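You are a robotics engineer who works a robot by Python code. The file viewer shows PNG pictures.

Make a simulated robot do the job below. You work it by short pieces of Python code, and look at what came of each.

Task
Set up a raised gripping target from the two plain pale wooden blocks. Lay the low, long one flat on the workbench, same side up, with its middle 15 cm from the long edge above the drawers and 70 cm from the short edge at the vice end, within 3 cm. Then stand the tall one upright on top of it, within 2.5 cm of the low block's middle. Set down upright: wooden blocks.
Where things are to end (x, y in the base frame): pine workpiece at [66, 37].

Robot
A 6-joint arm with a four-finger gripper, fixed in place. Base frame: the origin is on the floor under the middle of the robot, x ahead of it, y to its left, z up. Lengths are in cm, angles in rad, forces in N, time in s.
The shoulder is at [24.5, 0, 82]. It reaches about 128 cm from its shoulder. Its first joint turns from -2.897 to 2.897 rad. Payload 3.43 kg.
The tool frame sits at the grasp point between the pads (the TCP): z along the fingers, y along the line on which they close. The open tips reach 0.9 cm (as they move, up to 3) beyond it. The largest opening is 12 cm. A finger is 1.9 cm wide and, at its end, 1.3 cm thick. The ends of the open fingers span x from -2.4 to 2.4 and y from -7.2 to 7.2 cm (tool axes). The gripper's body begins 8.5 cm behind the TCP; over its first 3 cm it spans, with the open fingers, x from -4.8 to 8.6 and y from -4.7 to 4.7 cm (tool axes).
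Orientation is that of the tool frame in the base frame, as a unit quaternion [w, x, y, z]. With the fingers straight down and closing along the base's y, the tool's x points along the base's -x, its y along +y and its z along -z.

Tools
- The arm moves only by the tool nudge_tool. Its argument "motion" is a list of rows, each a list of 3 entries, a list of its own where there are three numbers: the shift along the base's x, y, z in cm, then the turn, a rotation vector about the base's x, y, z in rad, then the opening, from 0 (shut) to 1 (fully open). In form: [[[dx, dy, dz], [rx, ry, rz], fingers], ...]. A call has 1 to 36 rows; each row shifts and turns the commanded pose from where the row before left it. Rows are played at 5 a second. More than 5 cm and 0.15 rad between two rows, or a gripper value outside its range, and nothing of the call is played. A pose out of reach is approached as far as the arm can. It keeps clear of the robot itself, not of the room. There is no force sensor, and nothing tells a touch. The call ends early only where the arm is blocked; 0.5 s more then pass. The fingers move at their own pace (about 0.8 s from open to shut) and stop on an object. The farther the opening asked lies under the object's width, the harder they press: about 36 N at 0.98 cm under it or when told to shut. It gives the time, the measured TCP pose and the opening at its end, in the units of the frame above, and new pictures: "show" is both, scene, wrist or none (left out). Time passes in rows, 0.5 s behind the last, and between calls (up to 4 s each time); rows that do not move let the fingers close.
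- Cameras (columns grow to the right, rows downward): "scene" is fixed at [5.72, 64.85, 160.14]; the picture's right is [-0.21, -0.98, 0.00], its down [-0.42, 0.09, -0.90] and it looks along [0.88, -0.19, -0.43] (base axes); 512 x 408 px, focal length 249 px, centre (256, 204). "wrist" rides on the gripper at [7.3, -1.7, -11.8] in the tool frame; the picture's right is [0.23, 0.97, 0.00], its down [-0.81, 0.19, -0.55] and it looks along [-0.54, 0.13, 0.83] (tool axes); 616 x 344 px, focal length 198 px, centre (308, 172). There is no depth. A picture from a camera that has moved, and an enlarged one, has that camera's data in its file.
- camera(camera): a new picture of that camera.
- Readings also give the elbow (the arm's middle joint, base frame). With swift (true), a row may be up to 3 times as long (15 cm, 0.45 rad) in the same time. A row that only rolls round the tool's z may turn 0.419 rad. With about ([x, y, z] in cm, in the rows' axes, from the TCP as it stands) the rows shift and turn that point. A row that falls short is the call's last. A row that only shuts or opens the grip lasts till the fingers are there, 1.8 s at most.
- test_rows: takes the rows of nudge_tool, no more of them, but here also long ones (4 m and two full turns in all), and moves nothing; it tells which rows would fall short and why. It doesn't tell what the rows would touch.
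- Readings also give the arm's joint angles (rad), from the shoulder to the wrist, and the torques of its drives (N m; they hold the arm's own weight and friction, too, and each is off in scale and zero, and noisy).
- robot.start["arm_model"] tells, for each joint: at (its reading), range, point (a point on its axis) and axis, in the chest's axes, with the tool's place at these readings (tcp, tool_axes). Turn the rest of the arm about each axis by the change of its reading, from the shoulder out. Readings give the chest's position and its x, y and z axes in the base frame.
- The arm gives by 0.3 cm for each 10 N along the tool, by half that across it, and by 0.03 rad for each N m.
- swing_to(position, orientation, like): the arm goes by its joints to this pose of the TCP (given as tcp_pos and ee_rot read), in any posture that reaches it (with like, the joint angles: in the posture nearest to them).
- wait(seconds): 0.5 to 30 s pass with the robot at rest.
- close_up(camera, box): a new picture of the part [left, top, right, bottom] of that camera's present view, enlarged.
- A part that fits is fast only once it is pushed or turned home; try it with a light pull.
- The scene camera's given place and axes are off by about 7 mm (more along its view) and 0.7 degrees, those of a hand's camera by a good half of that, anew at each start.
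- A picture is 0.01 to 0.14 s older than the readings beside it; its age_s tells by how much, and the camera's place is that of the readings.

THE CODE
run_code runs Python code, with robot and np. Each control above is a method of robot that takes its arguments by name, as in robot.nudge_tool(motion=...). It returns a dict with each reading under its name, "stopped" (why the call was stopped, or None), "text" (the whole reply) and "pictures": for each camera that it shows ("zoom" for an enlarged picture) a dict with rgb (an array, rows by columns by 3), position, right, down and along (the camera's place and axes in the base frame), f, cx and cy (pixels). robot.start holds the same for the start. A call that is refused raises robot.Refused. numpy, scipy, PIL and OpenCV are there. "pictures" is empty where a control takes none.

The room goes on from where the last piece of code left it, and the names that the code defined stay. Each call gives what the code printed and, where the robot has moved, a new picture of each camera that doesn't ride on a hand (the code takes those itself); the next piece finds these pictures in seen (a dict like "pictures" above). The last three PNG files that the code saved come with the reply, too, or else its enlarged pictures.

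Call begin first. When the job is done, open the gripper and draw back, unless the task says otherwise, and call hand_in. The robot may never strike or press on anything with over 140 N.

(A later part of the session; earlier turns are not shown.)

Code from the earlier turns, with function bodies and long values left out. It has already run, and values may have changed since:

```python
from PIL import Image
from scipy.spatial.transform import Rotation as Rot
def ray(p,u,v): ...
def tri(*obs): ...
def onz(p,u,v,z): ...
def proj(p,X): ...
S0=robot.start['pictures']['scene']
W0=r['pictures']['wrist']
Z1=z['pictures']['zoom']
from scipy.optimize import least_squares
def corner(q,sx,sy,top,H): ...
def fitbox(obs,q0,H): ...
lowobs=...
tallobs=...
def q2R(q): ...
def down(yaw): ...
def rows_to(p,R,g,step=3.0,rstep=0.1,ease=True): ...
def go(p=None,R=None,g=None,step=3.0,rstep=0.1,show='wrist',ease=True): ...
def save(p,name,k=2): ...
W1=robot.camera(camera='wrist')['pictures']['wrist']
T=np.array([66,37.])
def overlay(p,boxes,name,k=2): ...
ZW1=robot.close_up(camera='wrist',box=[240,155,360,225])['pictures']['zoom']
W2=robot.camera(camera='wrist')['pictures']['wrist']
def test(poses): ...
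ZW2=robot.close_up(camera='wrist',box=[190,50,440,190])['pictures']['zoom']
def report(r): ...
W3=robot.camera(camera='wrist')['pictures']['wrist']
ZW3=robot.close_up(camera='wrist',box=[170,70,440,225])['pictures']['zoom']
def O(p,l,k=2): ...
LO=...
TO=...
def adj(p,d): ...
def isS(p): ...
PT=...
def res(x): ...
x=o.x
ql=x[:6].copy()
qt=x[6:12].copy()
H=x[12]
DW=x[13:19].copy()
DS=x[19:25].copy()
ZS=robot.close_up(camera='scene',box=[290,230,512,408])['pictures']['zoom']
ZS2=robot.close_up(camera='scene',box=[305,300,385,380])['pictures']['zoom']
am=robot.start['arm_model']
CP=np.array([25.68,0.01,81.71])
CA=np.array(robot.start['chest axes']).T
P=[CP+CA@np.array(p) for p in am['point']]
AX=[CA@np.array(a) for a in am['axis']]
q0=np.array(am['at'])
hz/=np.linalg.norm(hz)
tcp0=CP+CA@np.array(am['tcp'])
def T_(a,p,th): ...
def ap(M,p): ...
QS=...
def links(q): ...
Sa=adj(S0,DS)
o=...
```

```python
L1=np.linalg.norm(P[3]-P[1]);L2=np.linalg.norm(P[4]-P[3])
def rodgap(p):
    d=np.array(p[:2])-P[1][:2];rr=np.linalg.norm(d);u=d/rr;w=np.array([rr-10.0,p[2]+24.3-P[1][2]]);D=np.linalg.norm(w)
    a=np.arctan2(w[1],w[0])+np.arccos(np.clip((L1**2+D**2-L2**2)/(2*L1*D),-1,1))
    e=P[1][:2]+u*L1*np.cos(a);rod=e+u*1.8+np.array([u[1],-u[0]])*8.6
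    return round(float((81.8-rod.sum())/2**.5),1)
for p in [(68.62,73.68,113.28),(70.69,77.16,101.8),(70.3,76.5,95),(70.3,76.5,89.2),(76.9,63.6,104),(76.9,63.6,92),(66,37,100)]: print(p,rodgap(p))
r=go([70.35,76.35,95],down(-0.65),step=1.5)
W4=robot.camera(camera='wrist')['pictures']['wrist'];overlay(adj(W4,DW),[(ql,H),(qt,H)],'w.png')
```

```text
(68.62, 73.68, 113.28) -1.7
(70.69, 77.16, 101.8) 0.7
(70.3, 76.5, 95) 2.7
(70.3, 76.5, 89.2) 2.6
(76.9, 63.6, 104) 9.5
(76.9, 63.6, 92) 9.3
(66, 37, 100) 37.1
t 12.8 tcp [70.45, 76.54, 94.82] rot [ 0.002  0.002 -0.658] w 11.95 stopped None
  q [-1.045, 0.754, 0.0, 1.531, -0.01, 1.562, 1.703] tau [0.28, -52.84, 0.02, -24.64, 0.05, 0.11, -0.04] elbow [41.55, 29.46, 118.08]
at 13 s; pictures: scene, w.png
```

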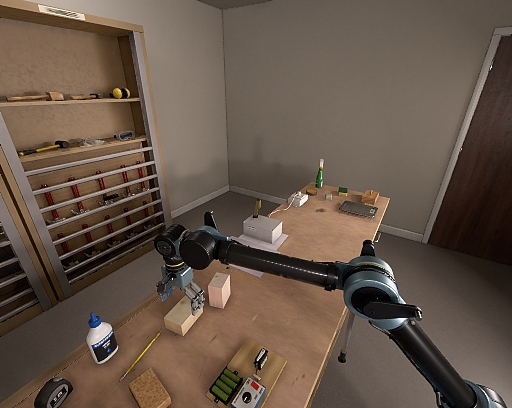

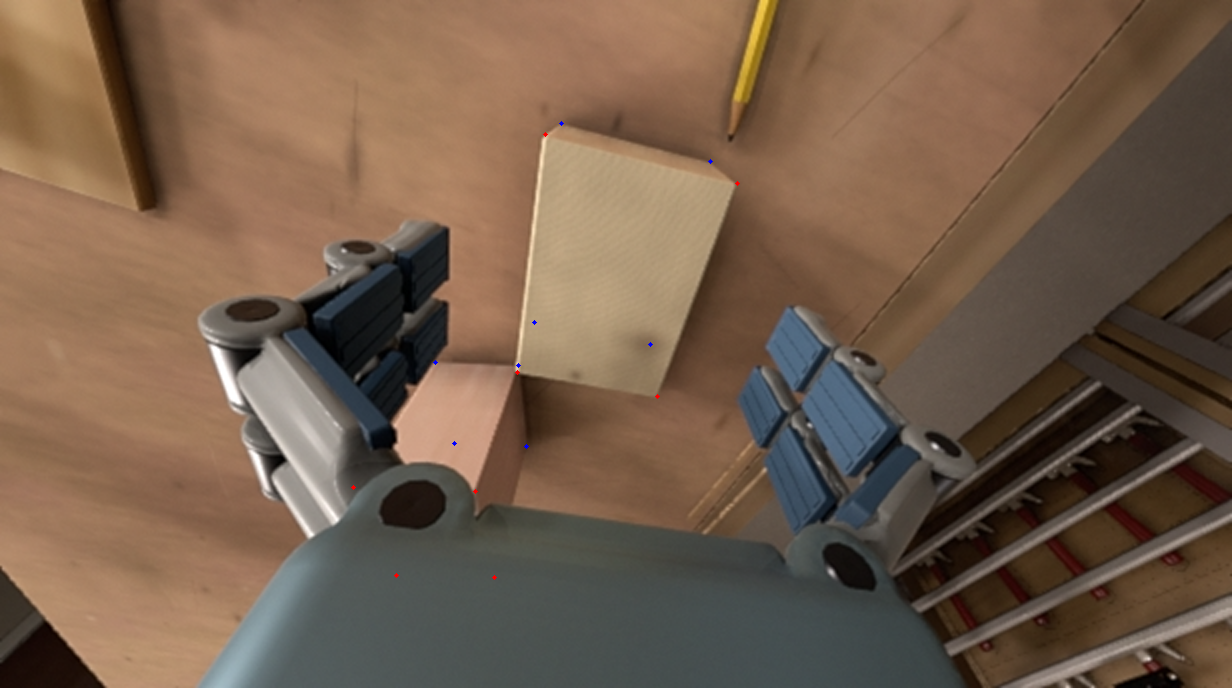

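```python
r=go([70.25,76.3,89.4],down(-0.65),step=1.2)
r=go(g=0.72)
W5=robot.camera(camera='wrist')['pictures']['wrist'];overlay(adj(W5,DW),[(ql,H),(qt,H)],'w.png')
ZS=robot.close_up(camera='scene',box=[145,265,235,345])['pictures']['zoom'];save(ZS,'z.png')
```

```text
t 14.7 tcp [70.21, 76.36, 89.23] rot [ 0.002  0.002 -0.658] w 11.95 stopped None
  q [-1.047, 0.752, 0.0, 1.66, -0.01, 1.562, 1.705] tau [0.68, -54.12, -0.81, -24.66, 0.01, -0.05, -0.03] elbow [41.36, 29.7, 118.52]
t 15.5 tcp [70.25, 76.39, 89.27] rot [ 0.002  0.    -0.656] w 8.7 stopped None
  q [-1.047, 0.754, 0.0, 1.658, -0.012, 1.562, 1.702] tau [0.45, -52.94, 0.69, -24.5, -0.01, -0.02, -0.09] elbow [41.49, 29.56, 118.31]
at 16 s; pictures: scene, w.png, z.png
```

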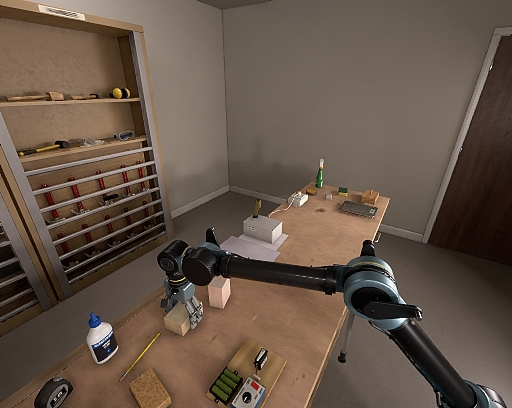

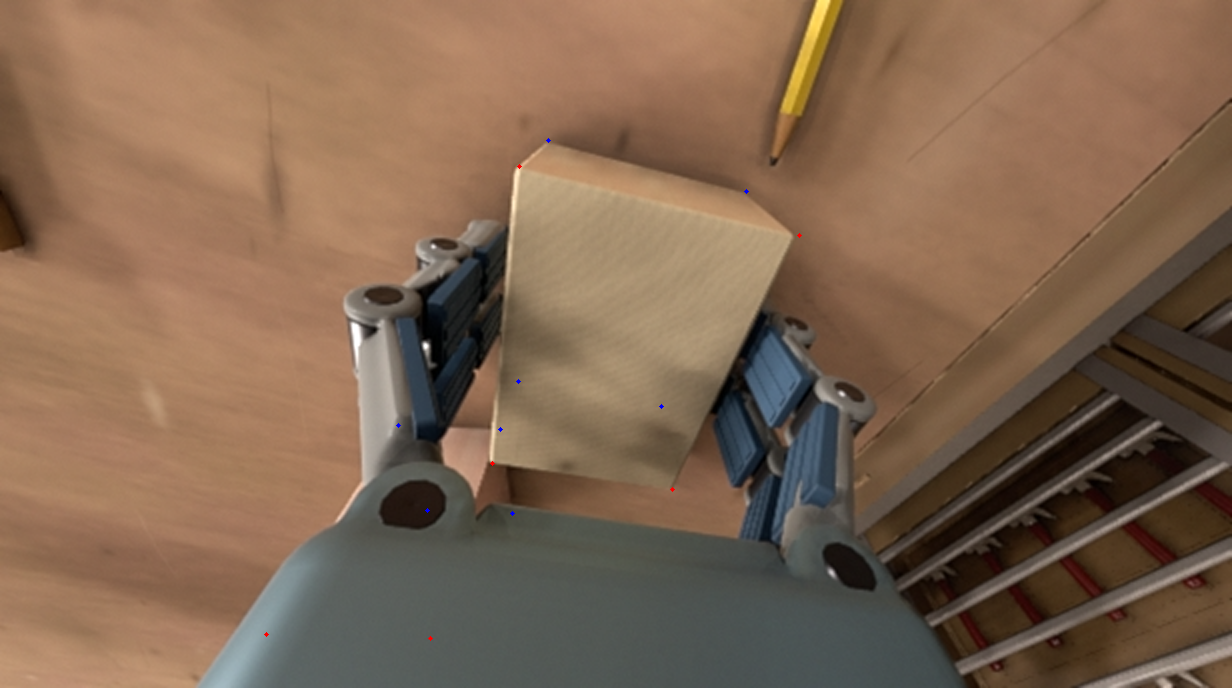

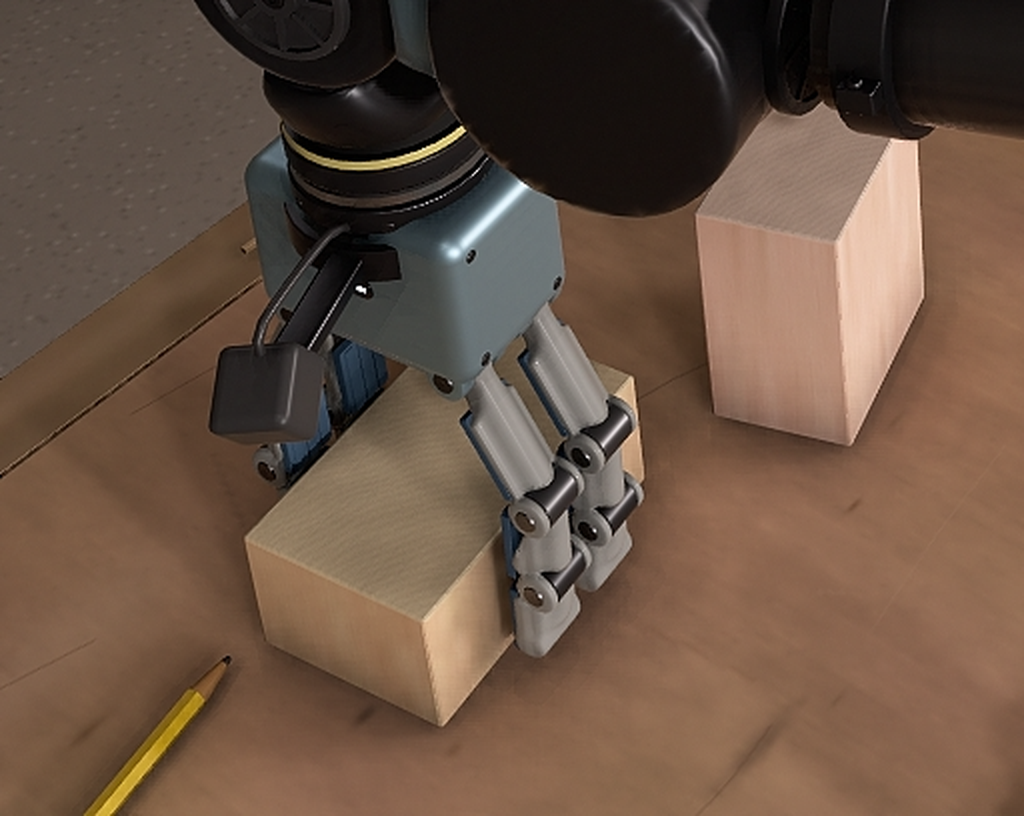

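```python
r=go(g=0.63)
r=go(g=0.5)
r=robot.nudge_tool(motion=[[[0,0,0],[0,0,0],0.5]]*2,show='none');report(r);grip1=r
W6=robot.camera(camera='wrist')['pictures']['wrist']
r=go([70.1,76.1,93.5],step=1.0)
W7=robot.camera(camera='wrist')['pictures']['wrist']
Image.fromarray(np.vstack([W6['rgb'],W7['rgb']])).resize((924,1032),Image.LANCZOS).save('w.png')
ZS=robot.close_up(camera='scene',box=[145,255,235,345])['pictures']['zoom'];save(ZS,'z.png')
```

```text
t 16.1 tcp [70.26, 76.41, 89.27] rot [ 0.002  0.    -0.656] w 7.56 stopped None
  q [-1.047, 0.754, 0.0, 1.656, -0.01, 1.562, 1.702] tau [0.27, -53.65, 0.05, -25.14, 0.04, -0.17, -0.1] elbow [41.57, 29.72, 118.31]
t 16.7 tcp [70.06, 76.45, 89.32] rot [ 0.002  0.    -0.656] w 7.52 stopped None
  q [-1.047, 0.756, 0.0, 1.656, -0.01, 1.562, 1.702] tau [-0.32, -53.63, -0.33, -24.59, 0.14, -0.16, -0.25] elbow [41.56, 29.64, 118.31]
t 17.2 tcp [70.06, 76.45, 89.32] rot [ 0.002  0.    -0.656] w 7.52 stopped None
  q [-1.047, 0.756, 0.0, 1.656, -0.01, 1.562, 1.702] tau [-0.07, -53.15, -0.32, -24.17, 0.36, -0.13, -0.07] elbow [41.56, 29.64, 118.31]
t 19.2 tcp [69.96, 76.12, 93.5] rot [ 0.002  0.    -0.656] w 7.52 stopped None
  q [-1.047, 0.74, 0.0, 1.573, -0.01, 1.562, 1.702] tau [-0.16, -53.97, 0.19, -25.45, -0.09, -0.05, 0.0] elbow [41.4, 29.06, 118.58]
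at 19 s; pictures: scene, w.png, z.png
```

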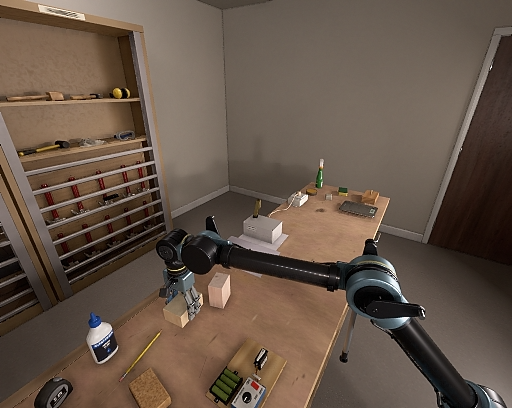

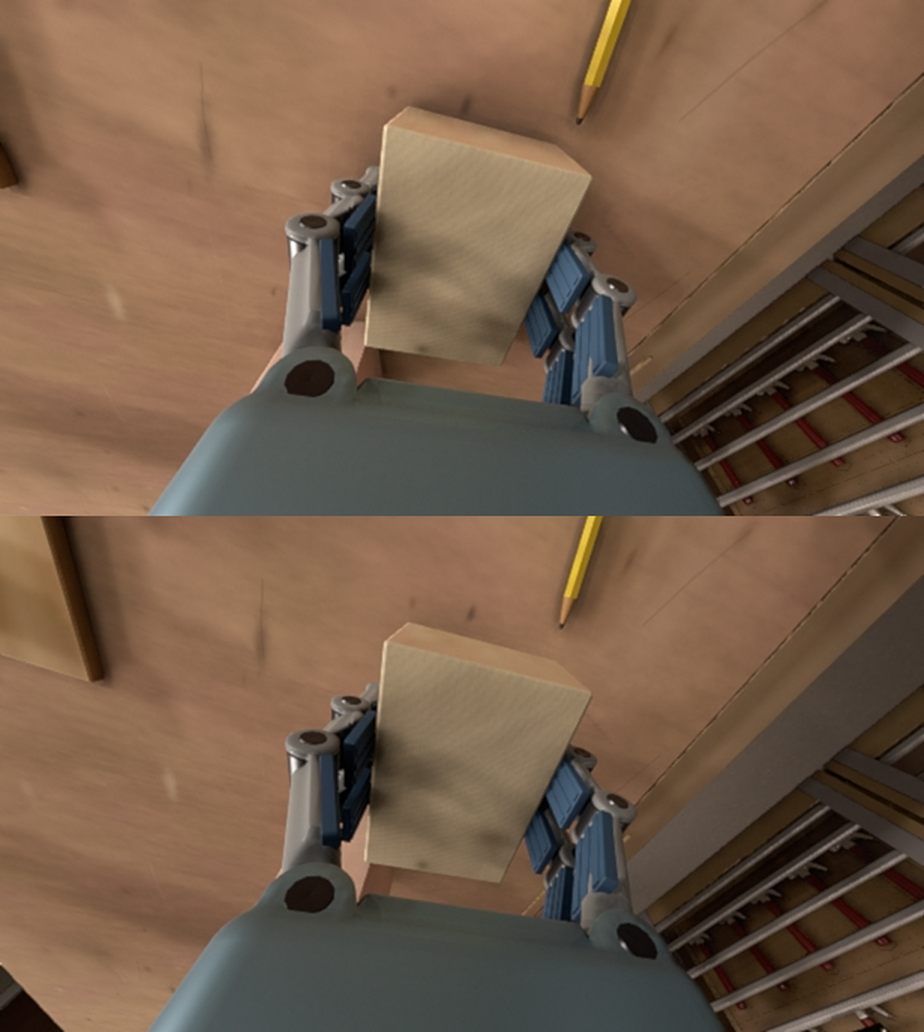

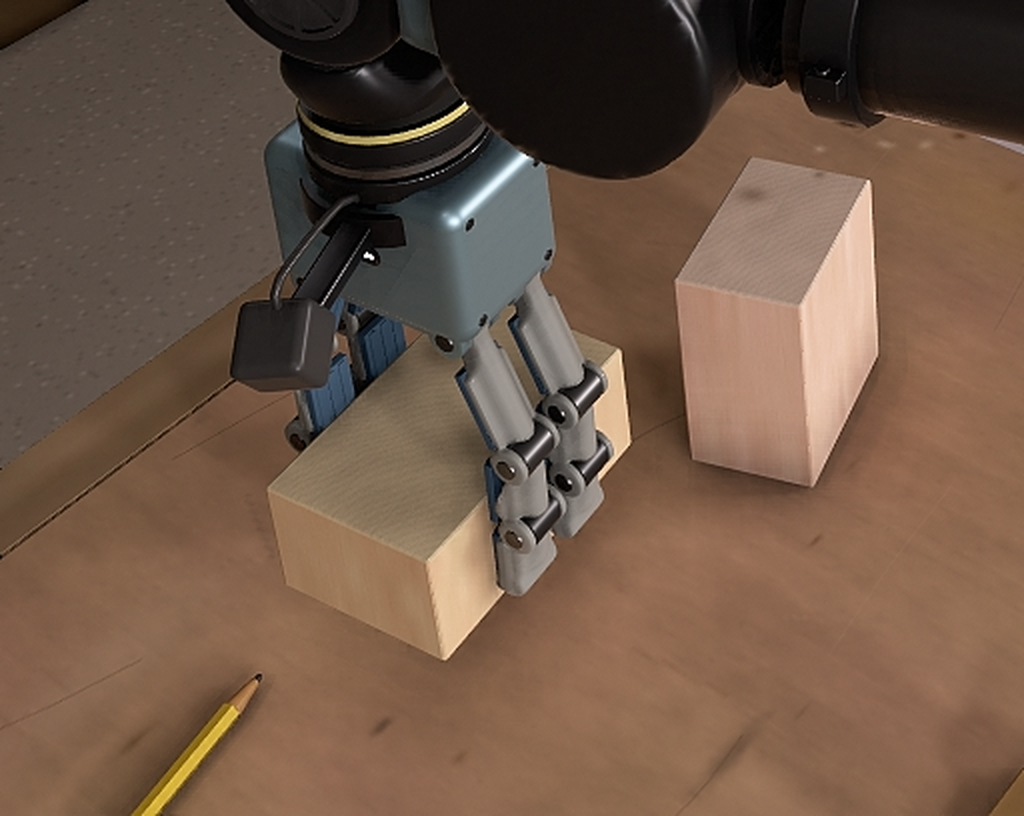

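```python
W1a=adj(W1,DW)
for s in [(0,19),(300,21),(560,23),(850,26)]:
    X=onz(W1a,s[0]/2,s[1]/2,H);print('front',X,((T-X[:2])@np.array([1,1])/2**.5).round(2))
for s in [(1083,95),(1030,190),(970,292),(915,400)]:
    X=onz(W1a,s[0]/2,s[1]/2,H);print('end',X,((T-X[:2])@np.array([1,-1])/2**.5).round(2))
print(rodgap([66,73,104]),test([([66,73,104],down(-0.65)),([66,37,104],down(-0.785)),([66,37,89.3],down(-0.785))]))
r=go([66,73,104],step=2)
r=go([66,37,104],down(-0.78),step=2.5)
r=go([66,37,94],step=2)
W8=robot.camera(camera='wrist')['pictures']['wrist'];save(W8,'w.png')
```

```text
front [83.25 -1.4  85.78] 14.96
front [62.61 19.46 85.78] 14.8
front [44.66 37.62 85.78] 14.65
front [24.58 58.02 85.78] 14.42
end [ 9.73 81.04 85.78] 70.93
end [16.64 87.82 85.78] 70.84
end [26.6  97.   85.78] 70.29
end [ 40.21 111.49  85.78] 70.91
7.3 every row is in reach
t 21.4 tcp [65.83, 72.93, 103.94] rot [ 0.002  0.    -0.656] w 7.52 stopped None
  q [-1.073, 0.632, 0.0, 1.414, -0.01, 1.562, 1.728] tau [0.48, -49.4, -0.17, -24.9, -0.09, -0.08, -0.03] elbow [38.47, 25.75, 122.13]
t 25.4 tcp [65.81, 37.09, 103.95] rot [ 0.     0.002 -0.786] w 5.98 stopped None
  q [-0.75, 0.005, 0.0, 1.634, -0.007, 1.562, 1.536] tau [0.45, -23.55, 0.07, -25.6, 0.06, 0.01, -0.05] elbow [24.51, 0.23, 131.83]
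t 27.5 tcp [65.9, 36.98, 93.83] rot [ 0.     0.    -0.784] w 5.98 stopped None
  q [-0.749, 0.042, 0.0, 1.864, -0.009, 1.564, 1.532] tau [0.77, -24.59, -0.24, -24.4, 0.1, -0.06, -0.06] elbow [25.89, 1.3, 131.85]
at 28 s; pictures: scene, w.png
```

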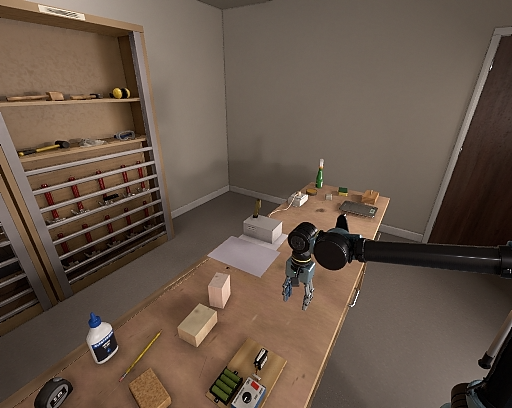

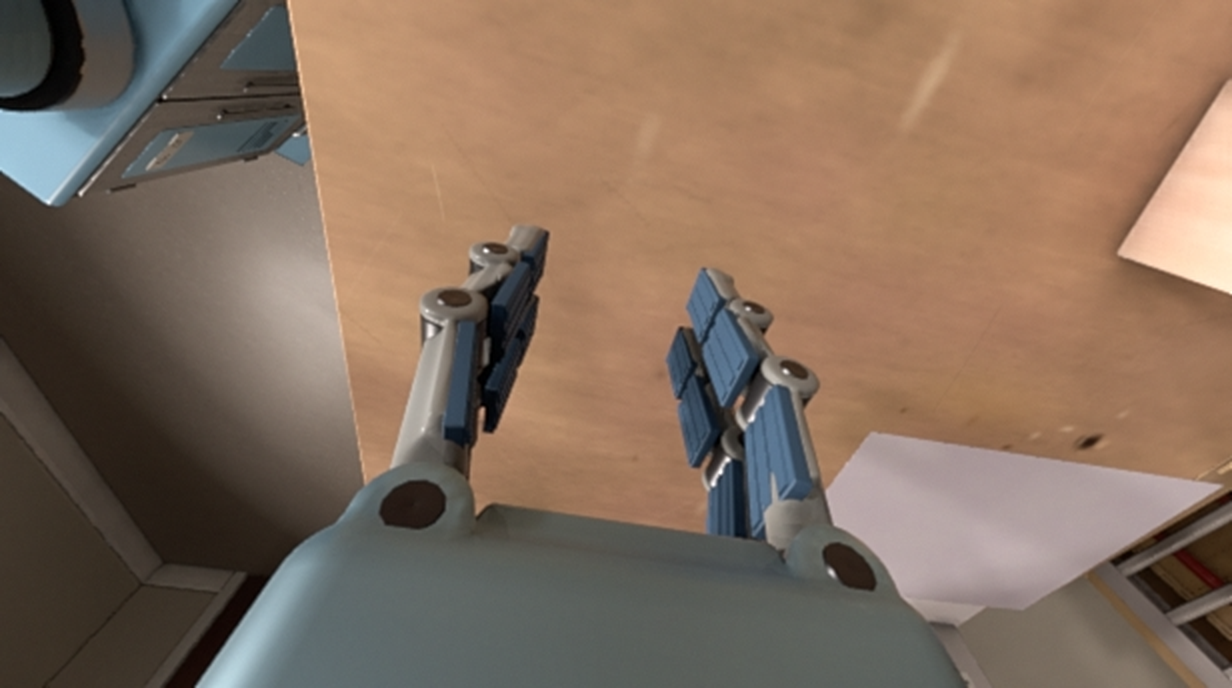

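```python
r=go([64,45,108],g=1.0,step=3)
Z2=robot.close_up(camera='scene',box=[155,268,245,353])['pictures']['zoom']
overlay(adj(Z2,DS),[(ql,H),(qt,H)],'z.png')
W9=robot.camera(camera='wrist')['pictures']['wrist'];overlay(adj(W9,DW),[(ql,H),(qt,H)],'w.png')
```

```text
t 29.8 tcp [63.87, 45.09, 107.84] rot [-0.004 -0.006 -0.786] w 12.01 stopped None
  q [-0.876, 0.093, 0.0, 1.539, -0.016, 1.562, 1.662] tau [0.62, -26.88, 0.04, -25.05, 0.13, -0.07, -0.1] elbow [27.76, 3.45, 131.58]
at 30 s; pictures: scene, z.png, w.png
```

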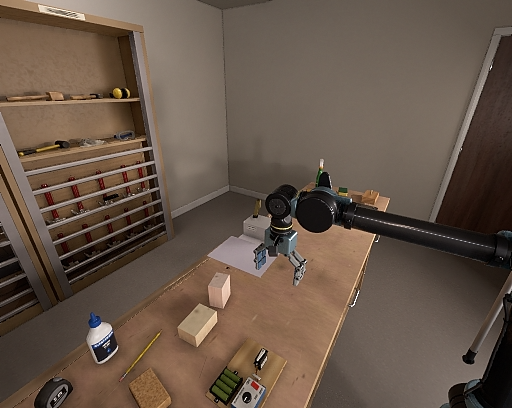

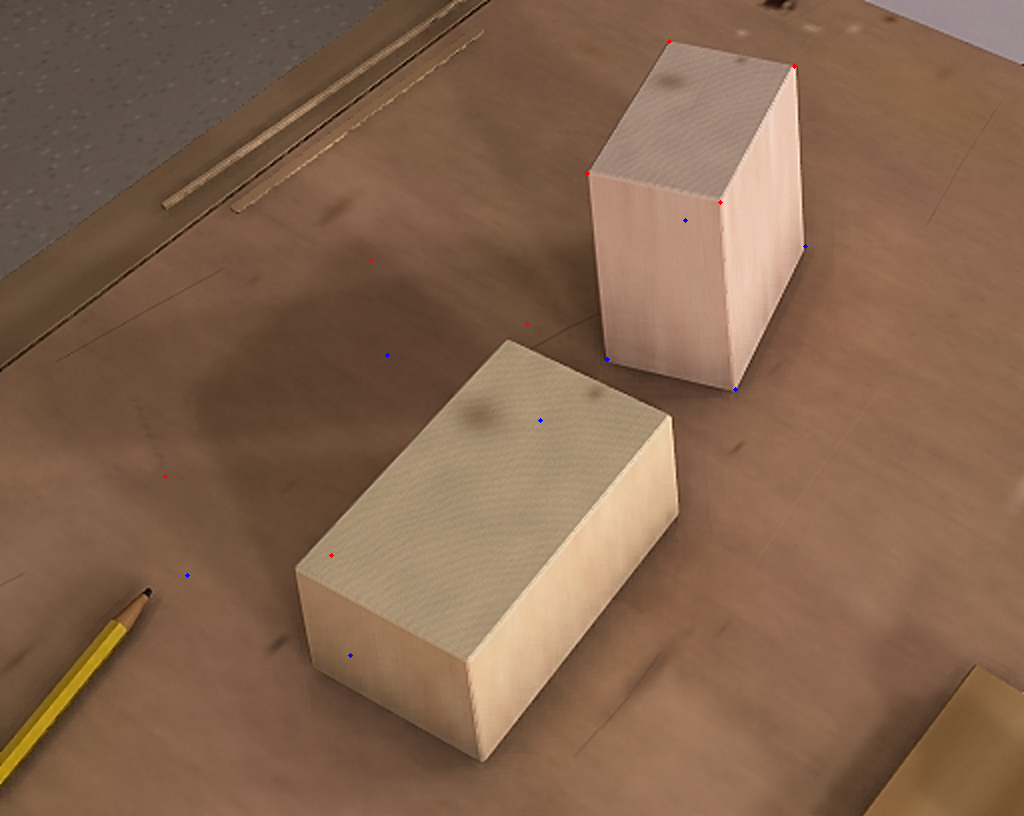

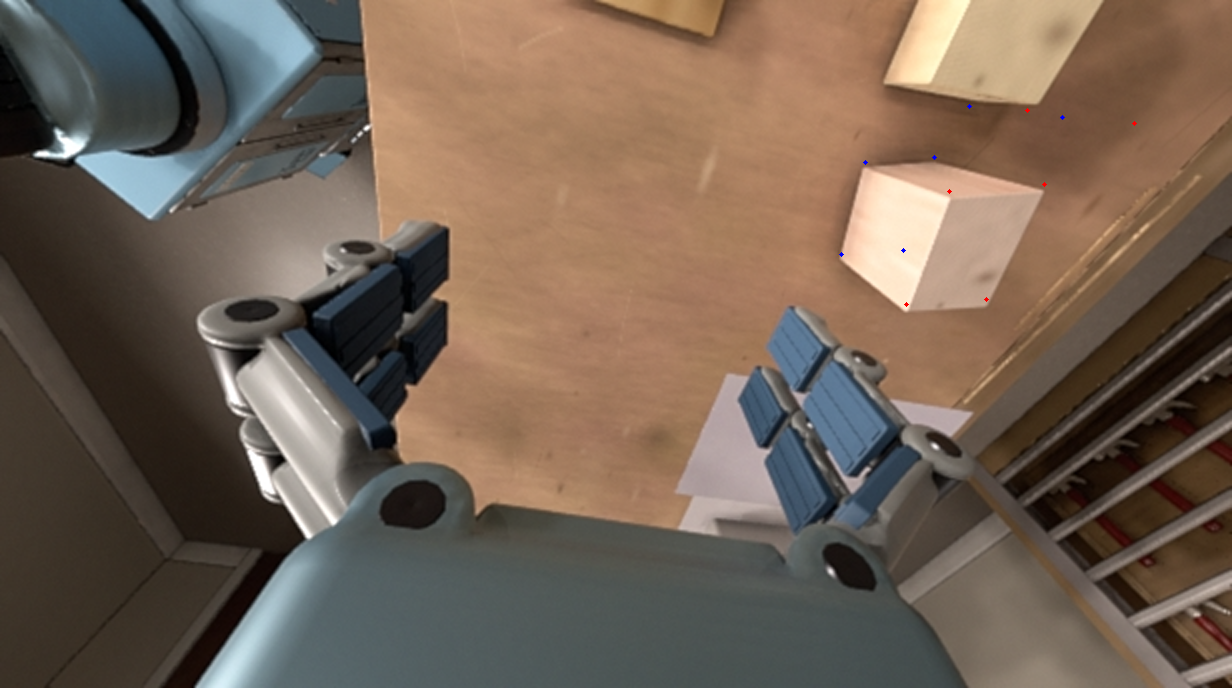

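```python
Z2a=adj(Z2,DS)
ob=O(Z2a,[((-1,1,1),(296,569)),((1,1,1),(508,340)),((1,-1,1),(670,416)),((-1,-1,1),(468,661)),((-1,1,0),(314,665)),((-1,-1,0),(483,763)),((1,-1,0),(679,514))])
def fitpose(obs,q,Hb):
    def res(y):
        qq=np.r_[y,q[3:]]
        return np.concatenate([(proj(p,corner(qq,*k,Hb))-np.array(uv))/p['f']*np.linalg.norm(corner(qq,*k,Hb)-p['position']) for p,k,uv in obs])
    o=least_squares(res,q[:3]);return np.r_[o.x,q[3:]],np.abs(o.fun).max()
ql2,e=fitpose(ob,ql,H);print(ql2.round(2),e)
r=go([ql2[0],ql2[1],105],down(ql2[2]),step=3)
r=go([ql2[0],ql2[1],95],step=2)
W10=robot.camera(camera='wrist')['pictures']['wrist'];overlay(adj(W10,DW),[(ql2,H),(qt,H)],'w.png')
print('board corner',onz(adj(W3,DW),243/2,178/2,H),onz(adj(W1,DW),601/2,250/2,H+1),'servo',tri((adj(W1,DW),642/2,193/2),(adj(W0,DW),905/2,313/2)))
```

```text
[65.39 71.76 -0.7  10.76  7.24  4.95] 0.10654916059495019
t 32.6 tcp [65.21, 71.86, 104.93] rot [ 0.002 -0.002 -0.702] w 12.01 stopped None
  q [-1.075, 0.599, 0.0, 1.412, -0.014, 1.562, 1.778] tau [0.0, -47.87, 0.2, -24.99, 0.11, -0.05, -0.18] elbow [37.96, 24.64, 123.43]
t 34.7 tcp [65.14, 71.93, 94.77] rot [ 0.004 -0.004 -0.702] w 12.01 stopped None
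  q [-1.073, 0.588, 0.0, 1.649, -0.014, 1.56, 1.777] tau [0.43, -46.9, -0.25, -24.78, 0.05, 0.1, -0.02] elbow [37.93, 24.27, 123.24]
board corner [58.47 56.07 85.78] [58.24 56.28 86.78] servo (array([49.54, 54.  , 90.74]), [0.24, 0.24])
at 35 s; pictures: scene, w.png
```

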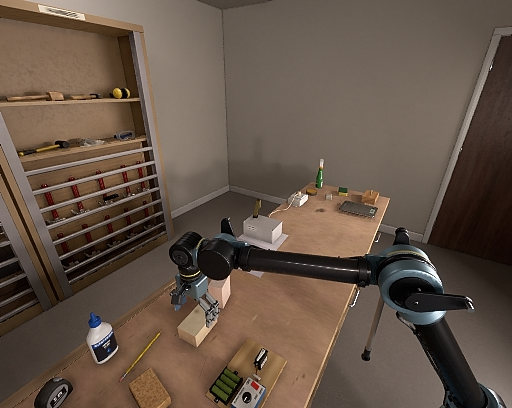

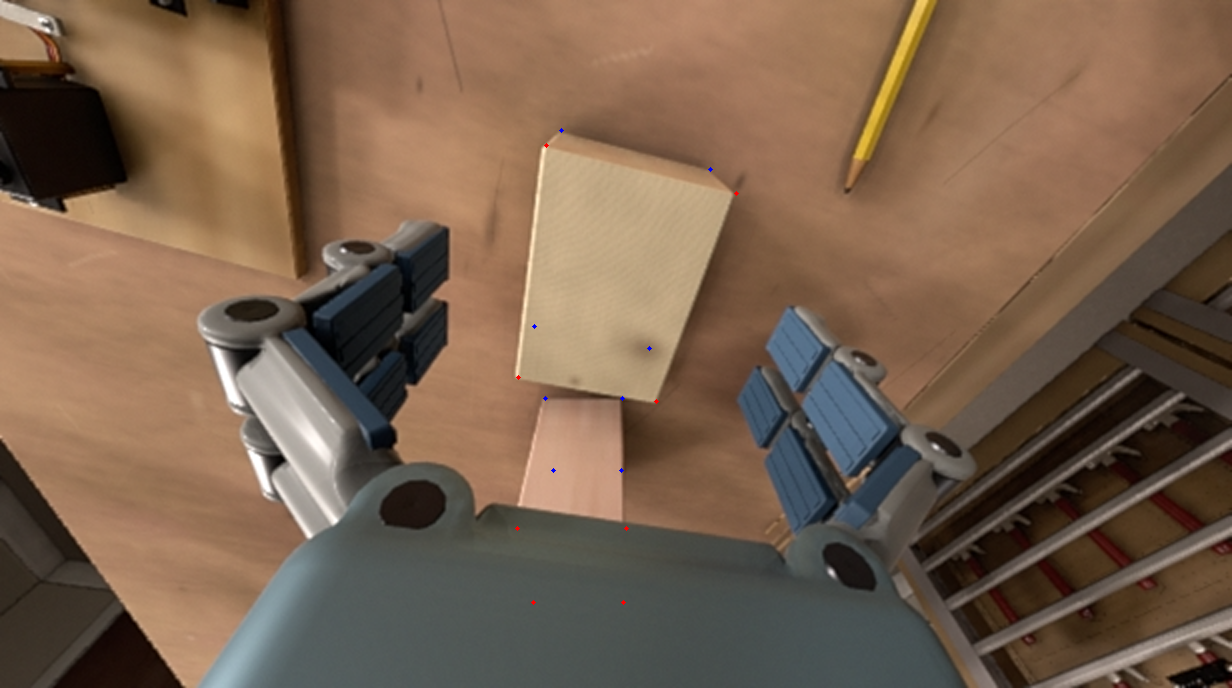

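```python
r=go([65.5,71.6,88.6],step=1.2)
r=go(g=0.66)
r=go(g=0.55)
r=go(g=0.0)
r=robot.nudge_tool(motion=[[[0,0,0],[0,0,0],0.0]]*2,show='none');report(r);grip2=r
W11=robot.camera(camera='wrist')['pictures']['wrist']
r=go([65.3,71.6,91.6],step=1.0)
r=robot.wait(seconds=3);report(r)
W12=robot.camera(camera='wrist')['pictures']['wrist']
Image.fromarray(np.vstack([W11['rgb'],W12['rgb']])).resize((924,1032),Image.LANCZOS).save('w.png')
ZS=robot.close_up(camera='scene',box=[160,270,245,350])['pictures']['zoom'];save(ZS,'z.png')
```

```text
t 36.8 tcp [65.21, 71.67, 88.6] rot [ 0.004 -0.004 -0.702] w 12.01 stopped None
  q [-1.07, 0.609, 0.0, 1.78, -0.014, 1.56, 1.773] tau [0.8, -48.57, 0.25, -24.76, 0.03, 0.0, 0.05] elbow [38.28, 25.09, 122.72]
t 37.6 tcp [65.21, 71.7, 88.62] rot [ 0.004 -0.002 -0.702] w 7.97 stopped None
  q [-1.07, 0.609, 0.0, 1.778, -0.012, 1.56, 1.773] tau [0.0, -47.27, -0.07, -24.4, 0.07, 0.01, 0.0] elbow [38.28, 25.09, 122.72]
t 38.2 tcp [65.3, 71.69, 88.58] rot [ 0.004  0.    -0.704] w 7.52 stopped None
  q [-1.07, 0.607, 0.0, 1.778, -0.01, 1.564, 1.773] tau [0.66, -47.76, 0.39, -23.26, 0.02, -0.31, -0.1] elbow [38.24, 25.08, 122.76]
t 38.6 tcp [65.3, 71.69, 88.58] rot [ 0.004  0.    -0.704] w 7.52 stopped None
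  q [-1.07, 0.607, 0.0, 1.778, -0.01, 1.562, 1.773] tau [-0.12, -47.3, -0.34, -23.47, -0.1, -0.21, 0.03] elbow [38.24, 25.08, 122.76]
t 39.1 tcp [65.3, 71.69, 88.58] rot [ 0.004  0.    -0.704] w 7.52 stopped None
  q [-1.07, 0.607, 0.0, 1.778, -0.01, 1.562, 1.773] tau [-0.47, -47.04, 0.13, -24.13, -0.14, 0.06, -0.11] elbow [38.24, 25.08, 122.76]
t 40.9 tcp [65.05, 71.64, 91.49] rot [ 0.004 -0.002 -0.704] w 7.52 stopped None
  q [-1.072, 0.593, 0.0, 1.721, -0.01, 1.56, 1.775] tau [0.44, -48.09, -0.68, -24.93, 0.01, 0.03, 0.0] elbow [37.56, 24.3, 123.39]
t 43.9 tcp [65.05, 71.64, 91.48] rot [ 0.004 -0.002 -0.704] w 7.52 stopped None
  q [-1.072, 0.593, 0.0, 1.721, -0.01, 1.56, 1.775] tau [0.3, -47.93, -0.2, -25.52, 0.17, 0.0, -0.04] elbow [37.56, 24.3, 123.39]
at 44 s; pictures: scene, w.png, z.png
```

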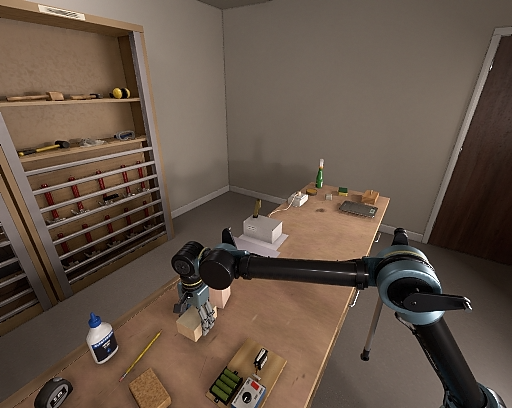

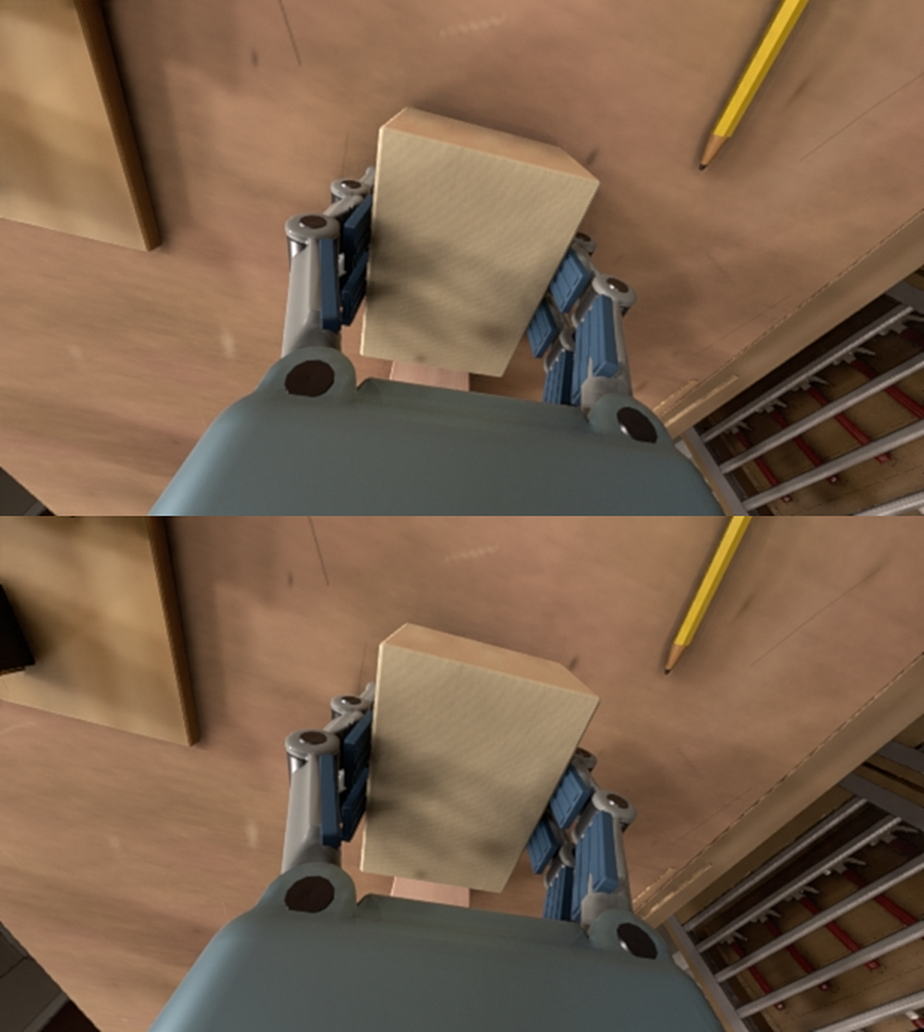

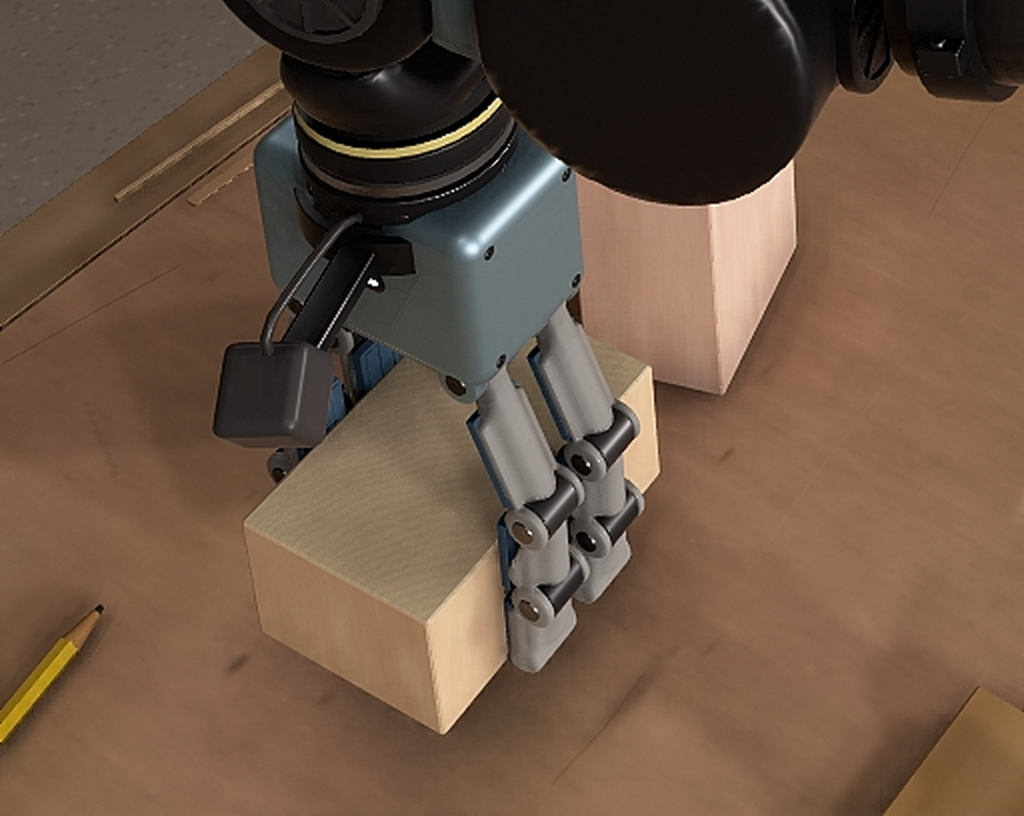

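```python
for p,yaw in [([63.6,69.5,91.8],-0.76),([63.6,61,91.8],-0.785),([63.6,53,91.8],-0.785),([65,45,91.4],-0.785),([66.1,37.1,91.0],-0.785)]:
    r=go(p,down(yaw),step=1.3)
    if r['width']<7.2 or r['stopped']: print('LOST');break
W13=robot.camera(camera='wrist')['pictures']['wrist'];save(W13,'w.png')
ZS=robot.close_up(camera='scene',box=[255,255,345,340])['pictures']['zoom'];save(ZS,'z.png')
```

```text
t 45.4 tcp [63.32, 69.74, 91.75] rot [ 0.002  0.002 -0.764] w 7.52 stopped None
  q [-1.079, 0.539, 0.0, 1.751, -0.012, 1.566, 1.841] tau [-0.3, -46.02, -0.24, -25.42, 0.1, -0.03, -0.08] elbow [36.47, 22.65, 124.97]
t 47.7 tcp [63.52, 61.12, 91.84] rot [-0.004 -0.006 -0.789] w 7.52 stopped None
  q [-1.023, 0.393, 0.0, 1.826, -0.017, 1.566, 1.813] tau [0.41, -39.3, -0.2, -25.26, 0.11, -0.06, -0.12] elbow [34.22, 16.09, 128.32]
t 50.0 tcp [63.42, 53.19, 91.51] rot [-0.002 -0.004 -0.789] w 7.52 stopped None
  q [-0.958, 0.262, 0.0, 1.878, -0.014, 1.564, 1.747] tau [0.47, -33.85, -0.3, -25.01, -0.05, -0.11, -0.03] elbow [31.9, 10.6, 130.03]
t 52.3 tcp [64.87, 45.1, 91.33] rot [-0.002 -0.004 -0.789] w 7.52 stopped None
  q [-0.862, 0.161, 0.0, 1.911, -0.014, 1.562, 1.649] tau [0.41, -29.61, -0.02, -24.87, 0.17, 0.0, -0.09] elbow [29.9, 5.92, 131.44]
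t 55.0 tcp [66.01, 37.21, 90.83] rot [-0.002 -0.004 -0.789] w 7.52 stopped None
  q [-0.75, 0.066, 0.0, 1.932, -0.014, 1.562, 1.539] tau [0.14, -24.22, 0.08, -24.56, 0.07, 0.07, -0.15] elbow [27.11, 2.19, 131.9]
at 55 s; pictures: scene, w.png, z.png
```

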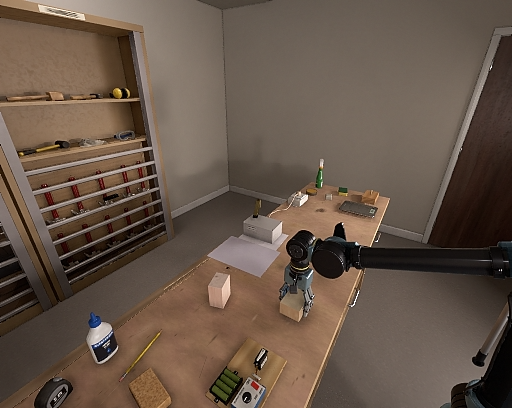

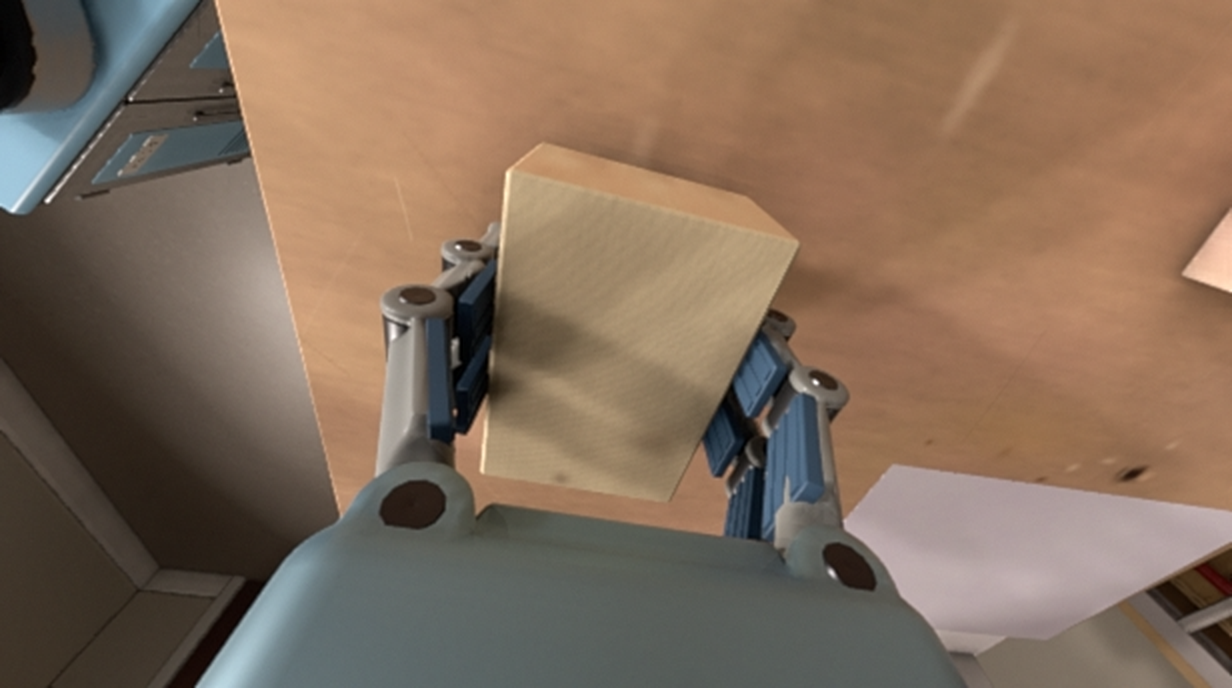

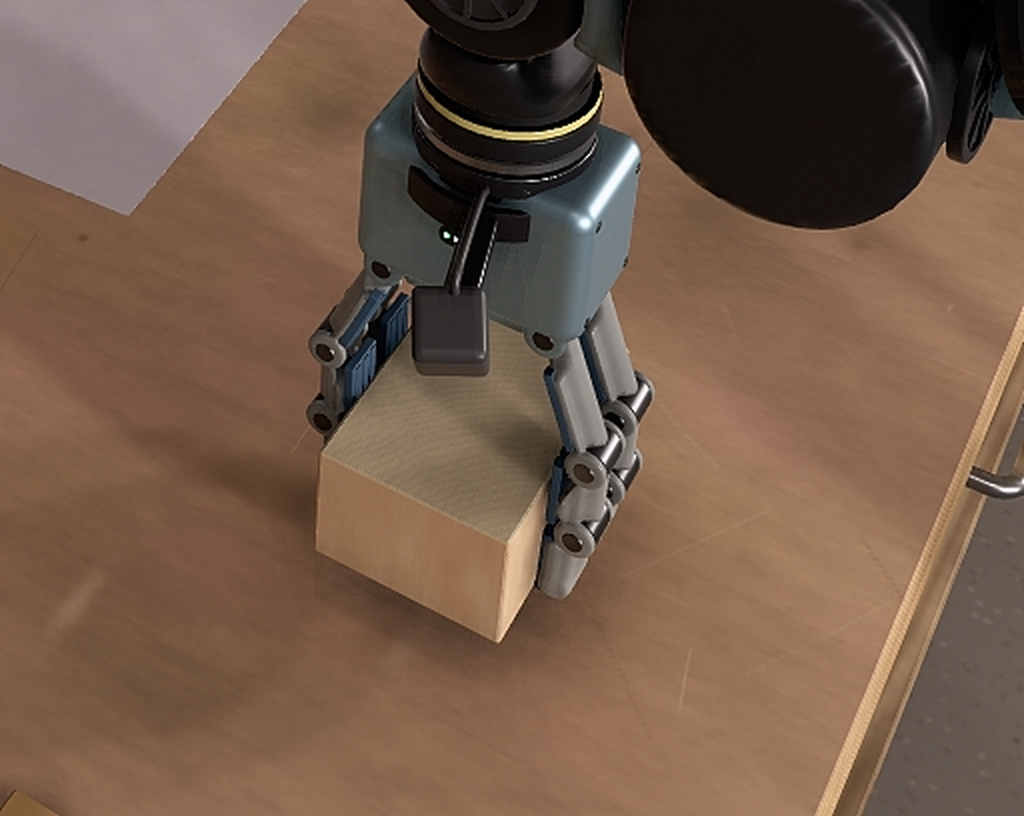

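```python
for zz in (89.4,88.9,88.6,88.35):
    r=go([66.05,37.1,zz],step=0.6)
ZS=robot.close_up(camera='scene',box=[255,255,345,340])['pictures']['zoom'];save(ZS,'z.png')
```

```text
t 56.4 tcp [65.87, 37.15, 89.21] rot [-0.002 -0.004 -0.789] w 7.52 stopped None
  q [-0.752, 0.08, 0.0, 1.97, -0.014, 1.562, 1.541] tau [0.38, -25.34, 0.02, -24.11, 0.02, -0.03, 0.03] elbow [27.5, 2.85, 131.53]
t 57.1 tcp [66.07, 37.09, 88.77] rot [-0.002 -0.004 -0.789] w 7.52 stopped None
  q [-0.75, 0.084, 0.0, 1.983, -0.014, 1.562, 1.539] tau [0.51, -25.02, 0.21, -24.12, 0.04, 0.13, -0.07] elbow [27.53, 3.08, 131.55]
t 57.5 tcp [65.94, 37.17, 88.6] rot [ 0.    -0.002 -0.789] w 7.52 stopped None
  q [-0.749, 0.084, 0.0, 1.986, -0.01, 1.56, 1.538] tau [0.48, -24.86, 0.28, -22.02, -0.1, 0.32, -0.1] elbow [27.64, 2.69, 131.45]
t 58.1 tcp [65.94, 37.17, 88.6] rot [ 0.002  0.    -0.789] w 7.52 stopped None
  q [-0.749, 0.086, 0.0, 1.986, -0.01, 1.56, 1.538] tau [0.46, -24.24, 0.14, -16.57, 0.32, -0.14, -0.18] elbow [27.71, 2.83, 131.66]
at 58 s; pictures: scene, z.png
```

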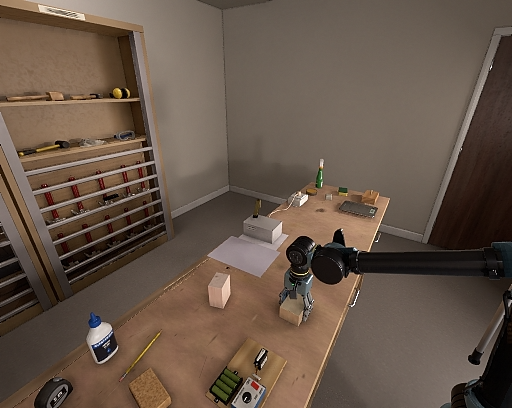

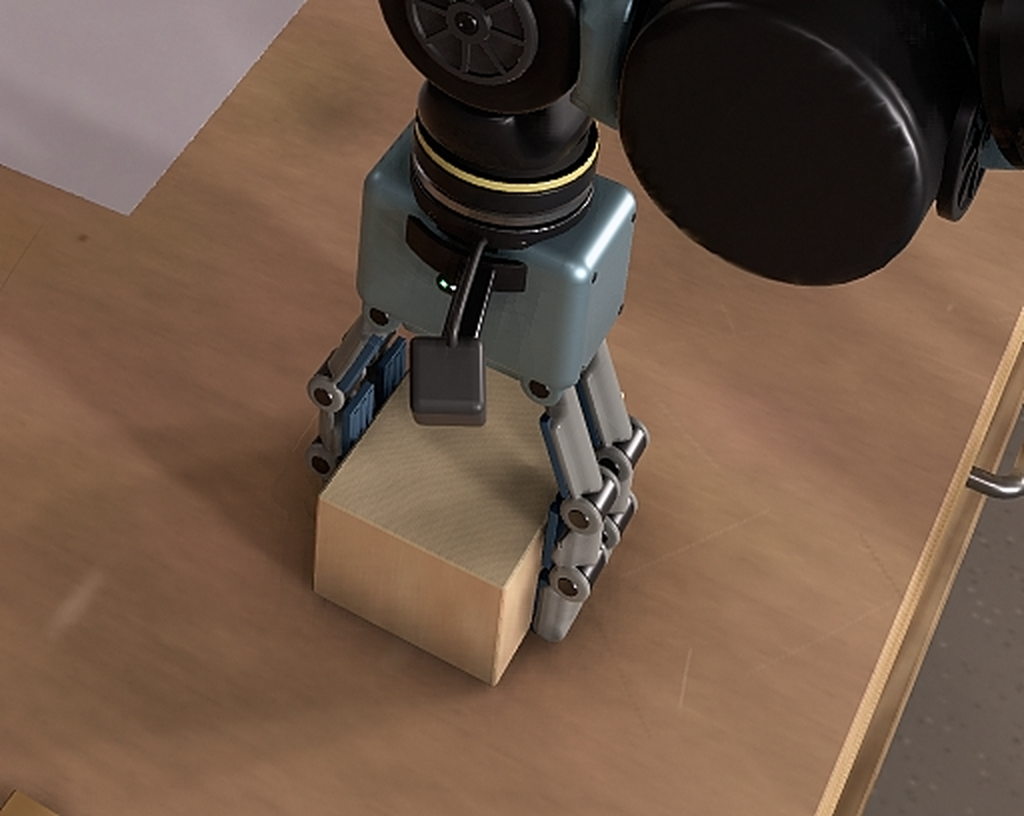

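```python
r=go([66.05,37.1,88.65])
r=go(g=0.7)
r=go(g=1.0)
r=go([66.05,37.1,103],step=2)
W14=robot.camera(camera='wrist')['pictures']['wrist']
ql3=np.r_[66,37.1,-0.785,ql[3:]]
overlay(adj(W14,DW),[(ql3,H),(qt,H)],'w.png')
```

```text
t 58.5 tcp [65.94, 37.17, 88.6] rot [ 0.002  0.    -0.789] w 7.52 stopped None
  q [-0.749, 0.084, 0.0, 1.986, -0.01, 1.56, 1.538] tau [1.06, -24.14, 0.54, -21.55, 0.17, 0.33, -0.17] elbow [27.43, 2.92, 131.76]
t 59.1 tcp [66.04, 37.12, 88.56] rot [ 0.002  0.    -0.789] w 8.36 stopped None
  q [-0.747, 0.086, 0.0, 1.99, -0.009, 1.56, 1.536] tau [-0.37, -24.22, -0.57, -23.78, -0.03, 0.05, 0.01] elbow [27.71, 2.76, 131.82]
t 60.1 tcp [66.05, 37.13, 88.55] rot [ 0.002  0.002 -0.789] w 11.94 stopped None
  q [-0.747, 0.086, 0.0, 1.99, -0.007, 1.562, 1.536] tau [0.79, -25.88, -0.37, -22.3, 0.03, 0.04, -0.12] elbow [27.72, 3.03, 131.55]
t 62.8 tcp [66.01, 37.17, 102.79] rot [ 0.002  0.002 -0.789] w 11.94 stopped None
  q [-0.752, 0.009, 0.0, 1.656, -0.007, 1.562, 1.541] tau [0.31, -24.24, -0.04, -24.4, -0.1, -0.08, -0.02] elbow [24.84, 0.18, 131.74]
at 63 s; pictures: scene, w.png
```

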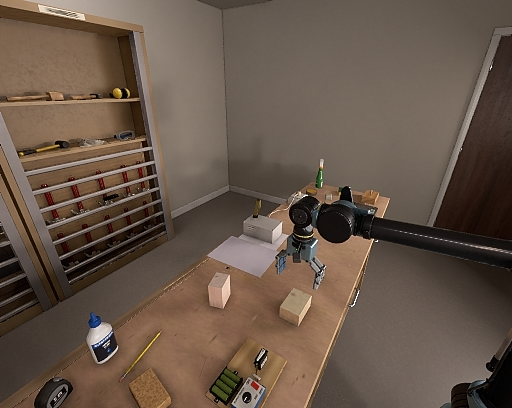

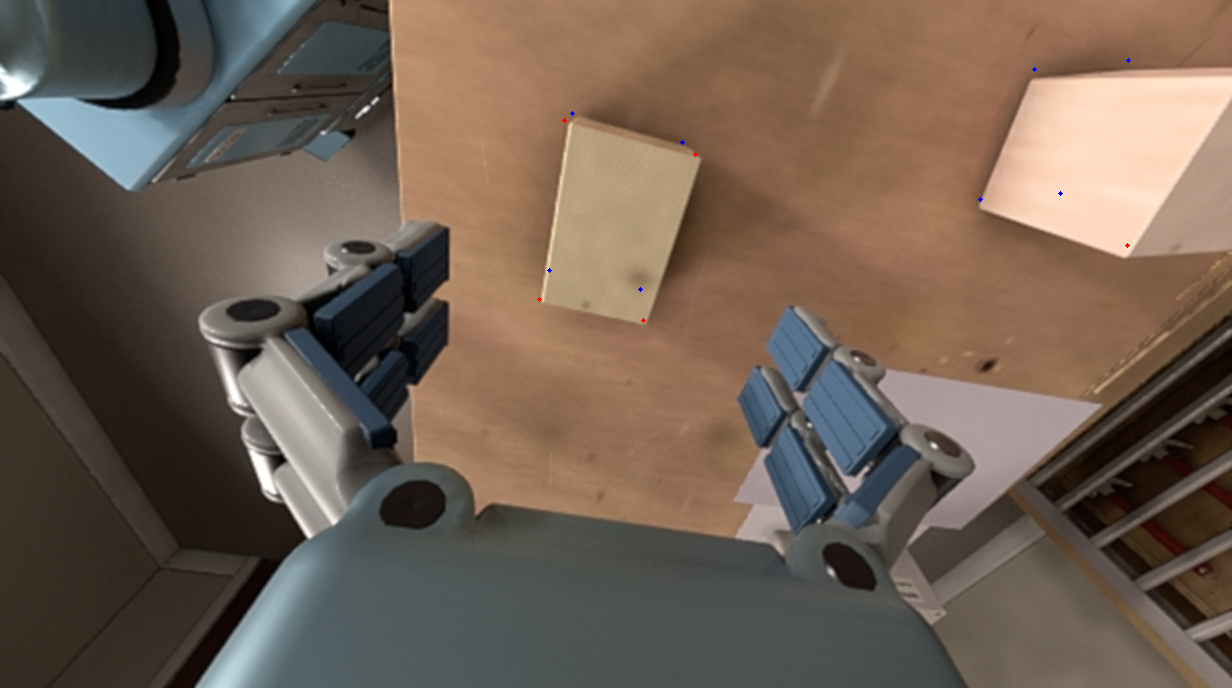

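```python
W14a=adj(W14,DW)
ql3,e=fitpose(O(W14a,[((-1,-1,1),(567,122)),((-1,1,1),(701,157)),((1,1,1),(647,323)),((1,-1,1),(541,302))]),ql3,H);print(ql3.round(2),e)
for s in [(390,10),(400,200),(414,450)]:
    X=onz(W14a,s[0]/2,s[1]/2,H);print('front',X,((ql3[:2]-X[:2])@np.array([1,1])/2**.5).round(2))
print(test([([76.9,63.6,104],down(-0.48)),([76.9,63.6,92],down(-0.48))]))
r=go([77.0,63.5,104],down(-0.48),step=3)
r=go([77.0,63.5,99.5],step=1.5)
W15=robot.camera(camera='wrist')['pictures']['wrist'];overlay(adj(W15,DW),[(qt,H)],'w.png')
```

```text
[66.21 37.21 -0.79 10.76  7.24  4.95] 0.11809629063112015
front [50.14 32.61 85.78] 14.61
front [57.5  25.05 85.78] 14.75
front [75.82  6.37 85.78] 15.01
every row is in reach
t 66.1 tcp [77.01, 63.66, 103.73] rot [ 0.002  0.002 -0.481] w 11.94 stopped None
  q [-0.897, 0.588, 0.0, 1.443, -0.009, 1.56, 1.377] tau [0.28, -48.08, -0.67, -24.75, 0.09, -0.06, -0.12] elbow [41.76, 21.56, 123.57]
t 67.6 tcp [76.96, 63.71, 99.2] rot [ 0.002  0.002 -0.481] w 11.94 stopped None
  q [-0.897, 0.578, 0.0, 1.552, -0.009, 1.56, 1.375] tau [0.27, -47.33, -0.42, -24.79, -0.06, 0.15, 0.05] elbow [41.67, 21.18, 123.58]
at 68 s; pictures: scene, w.png
```

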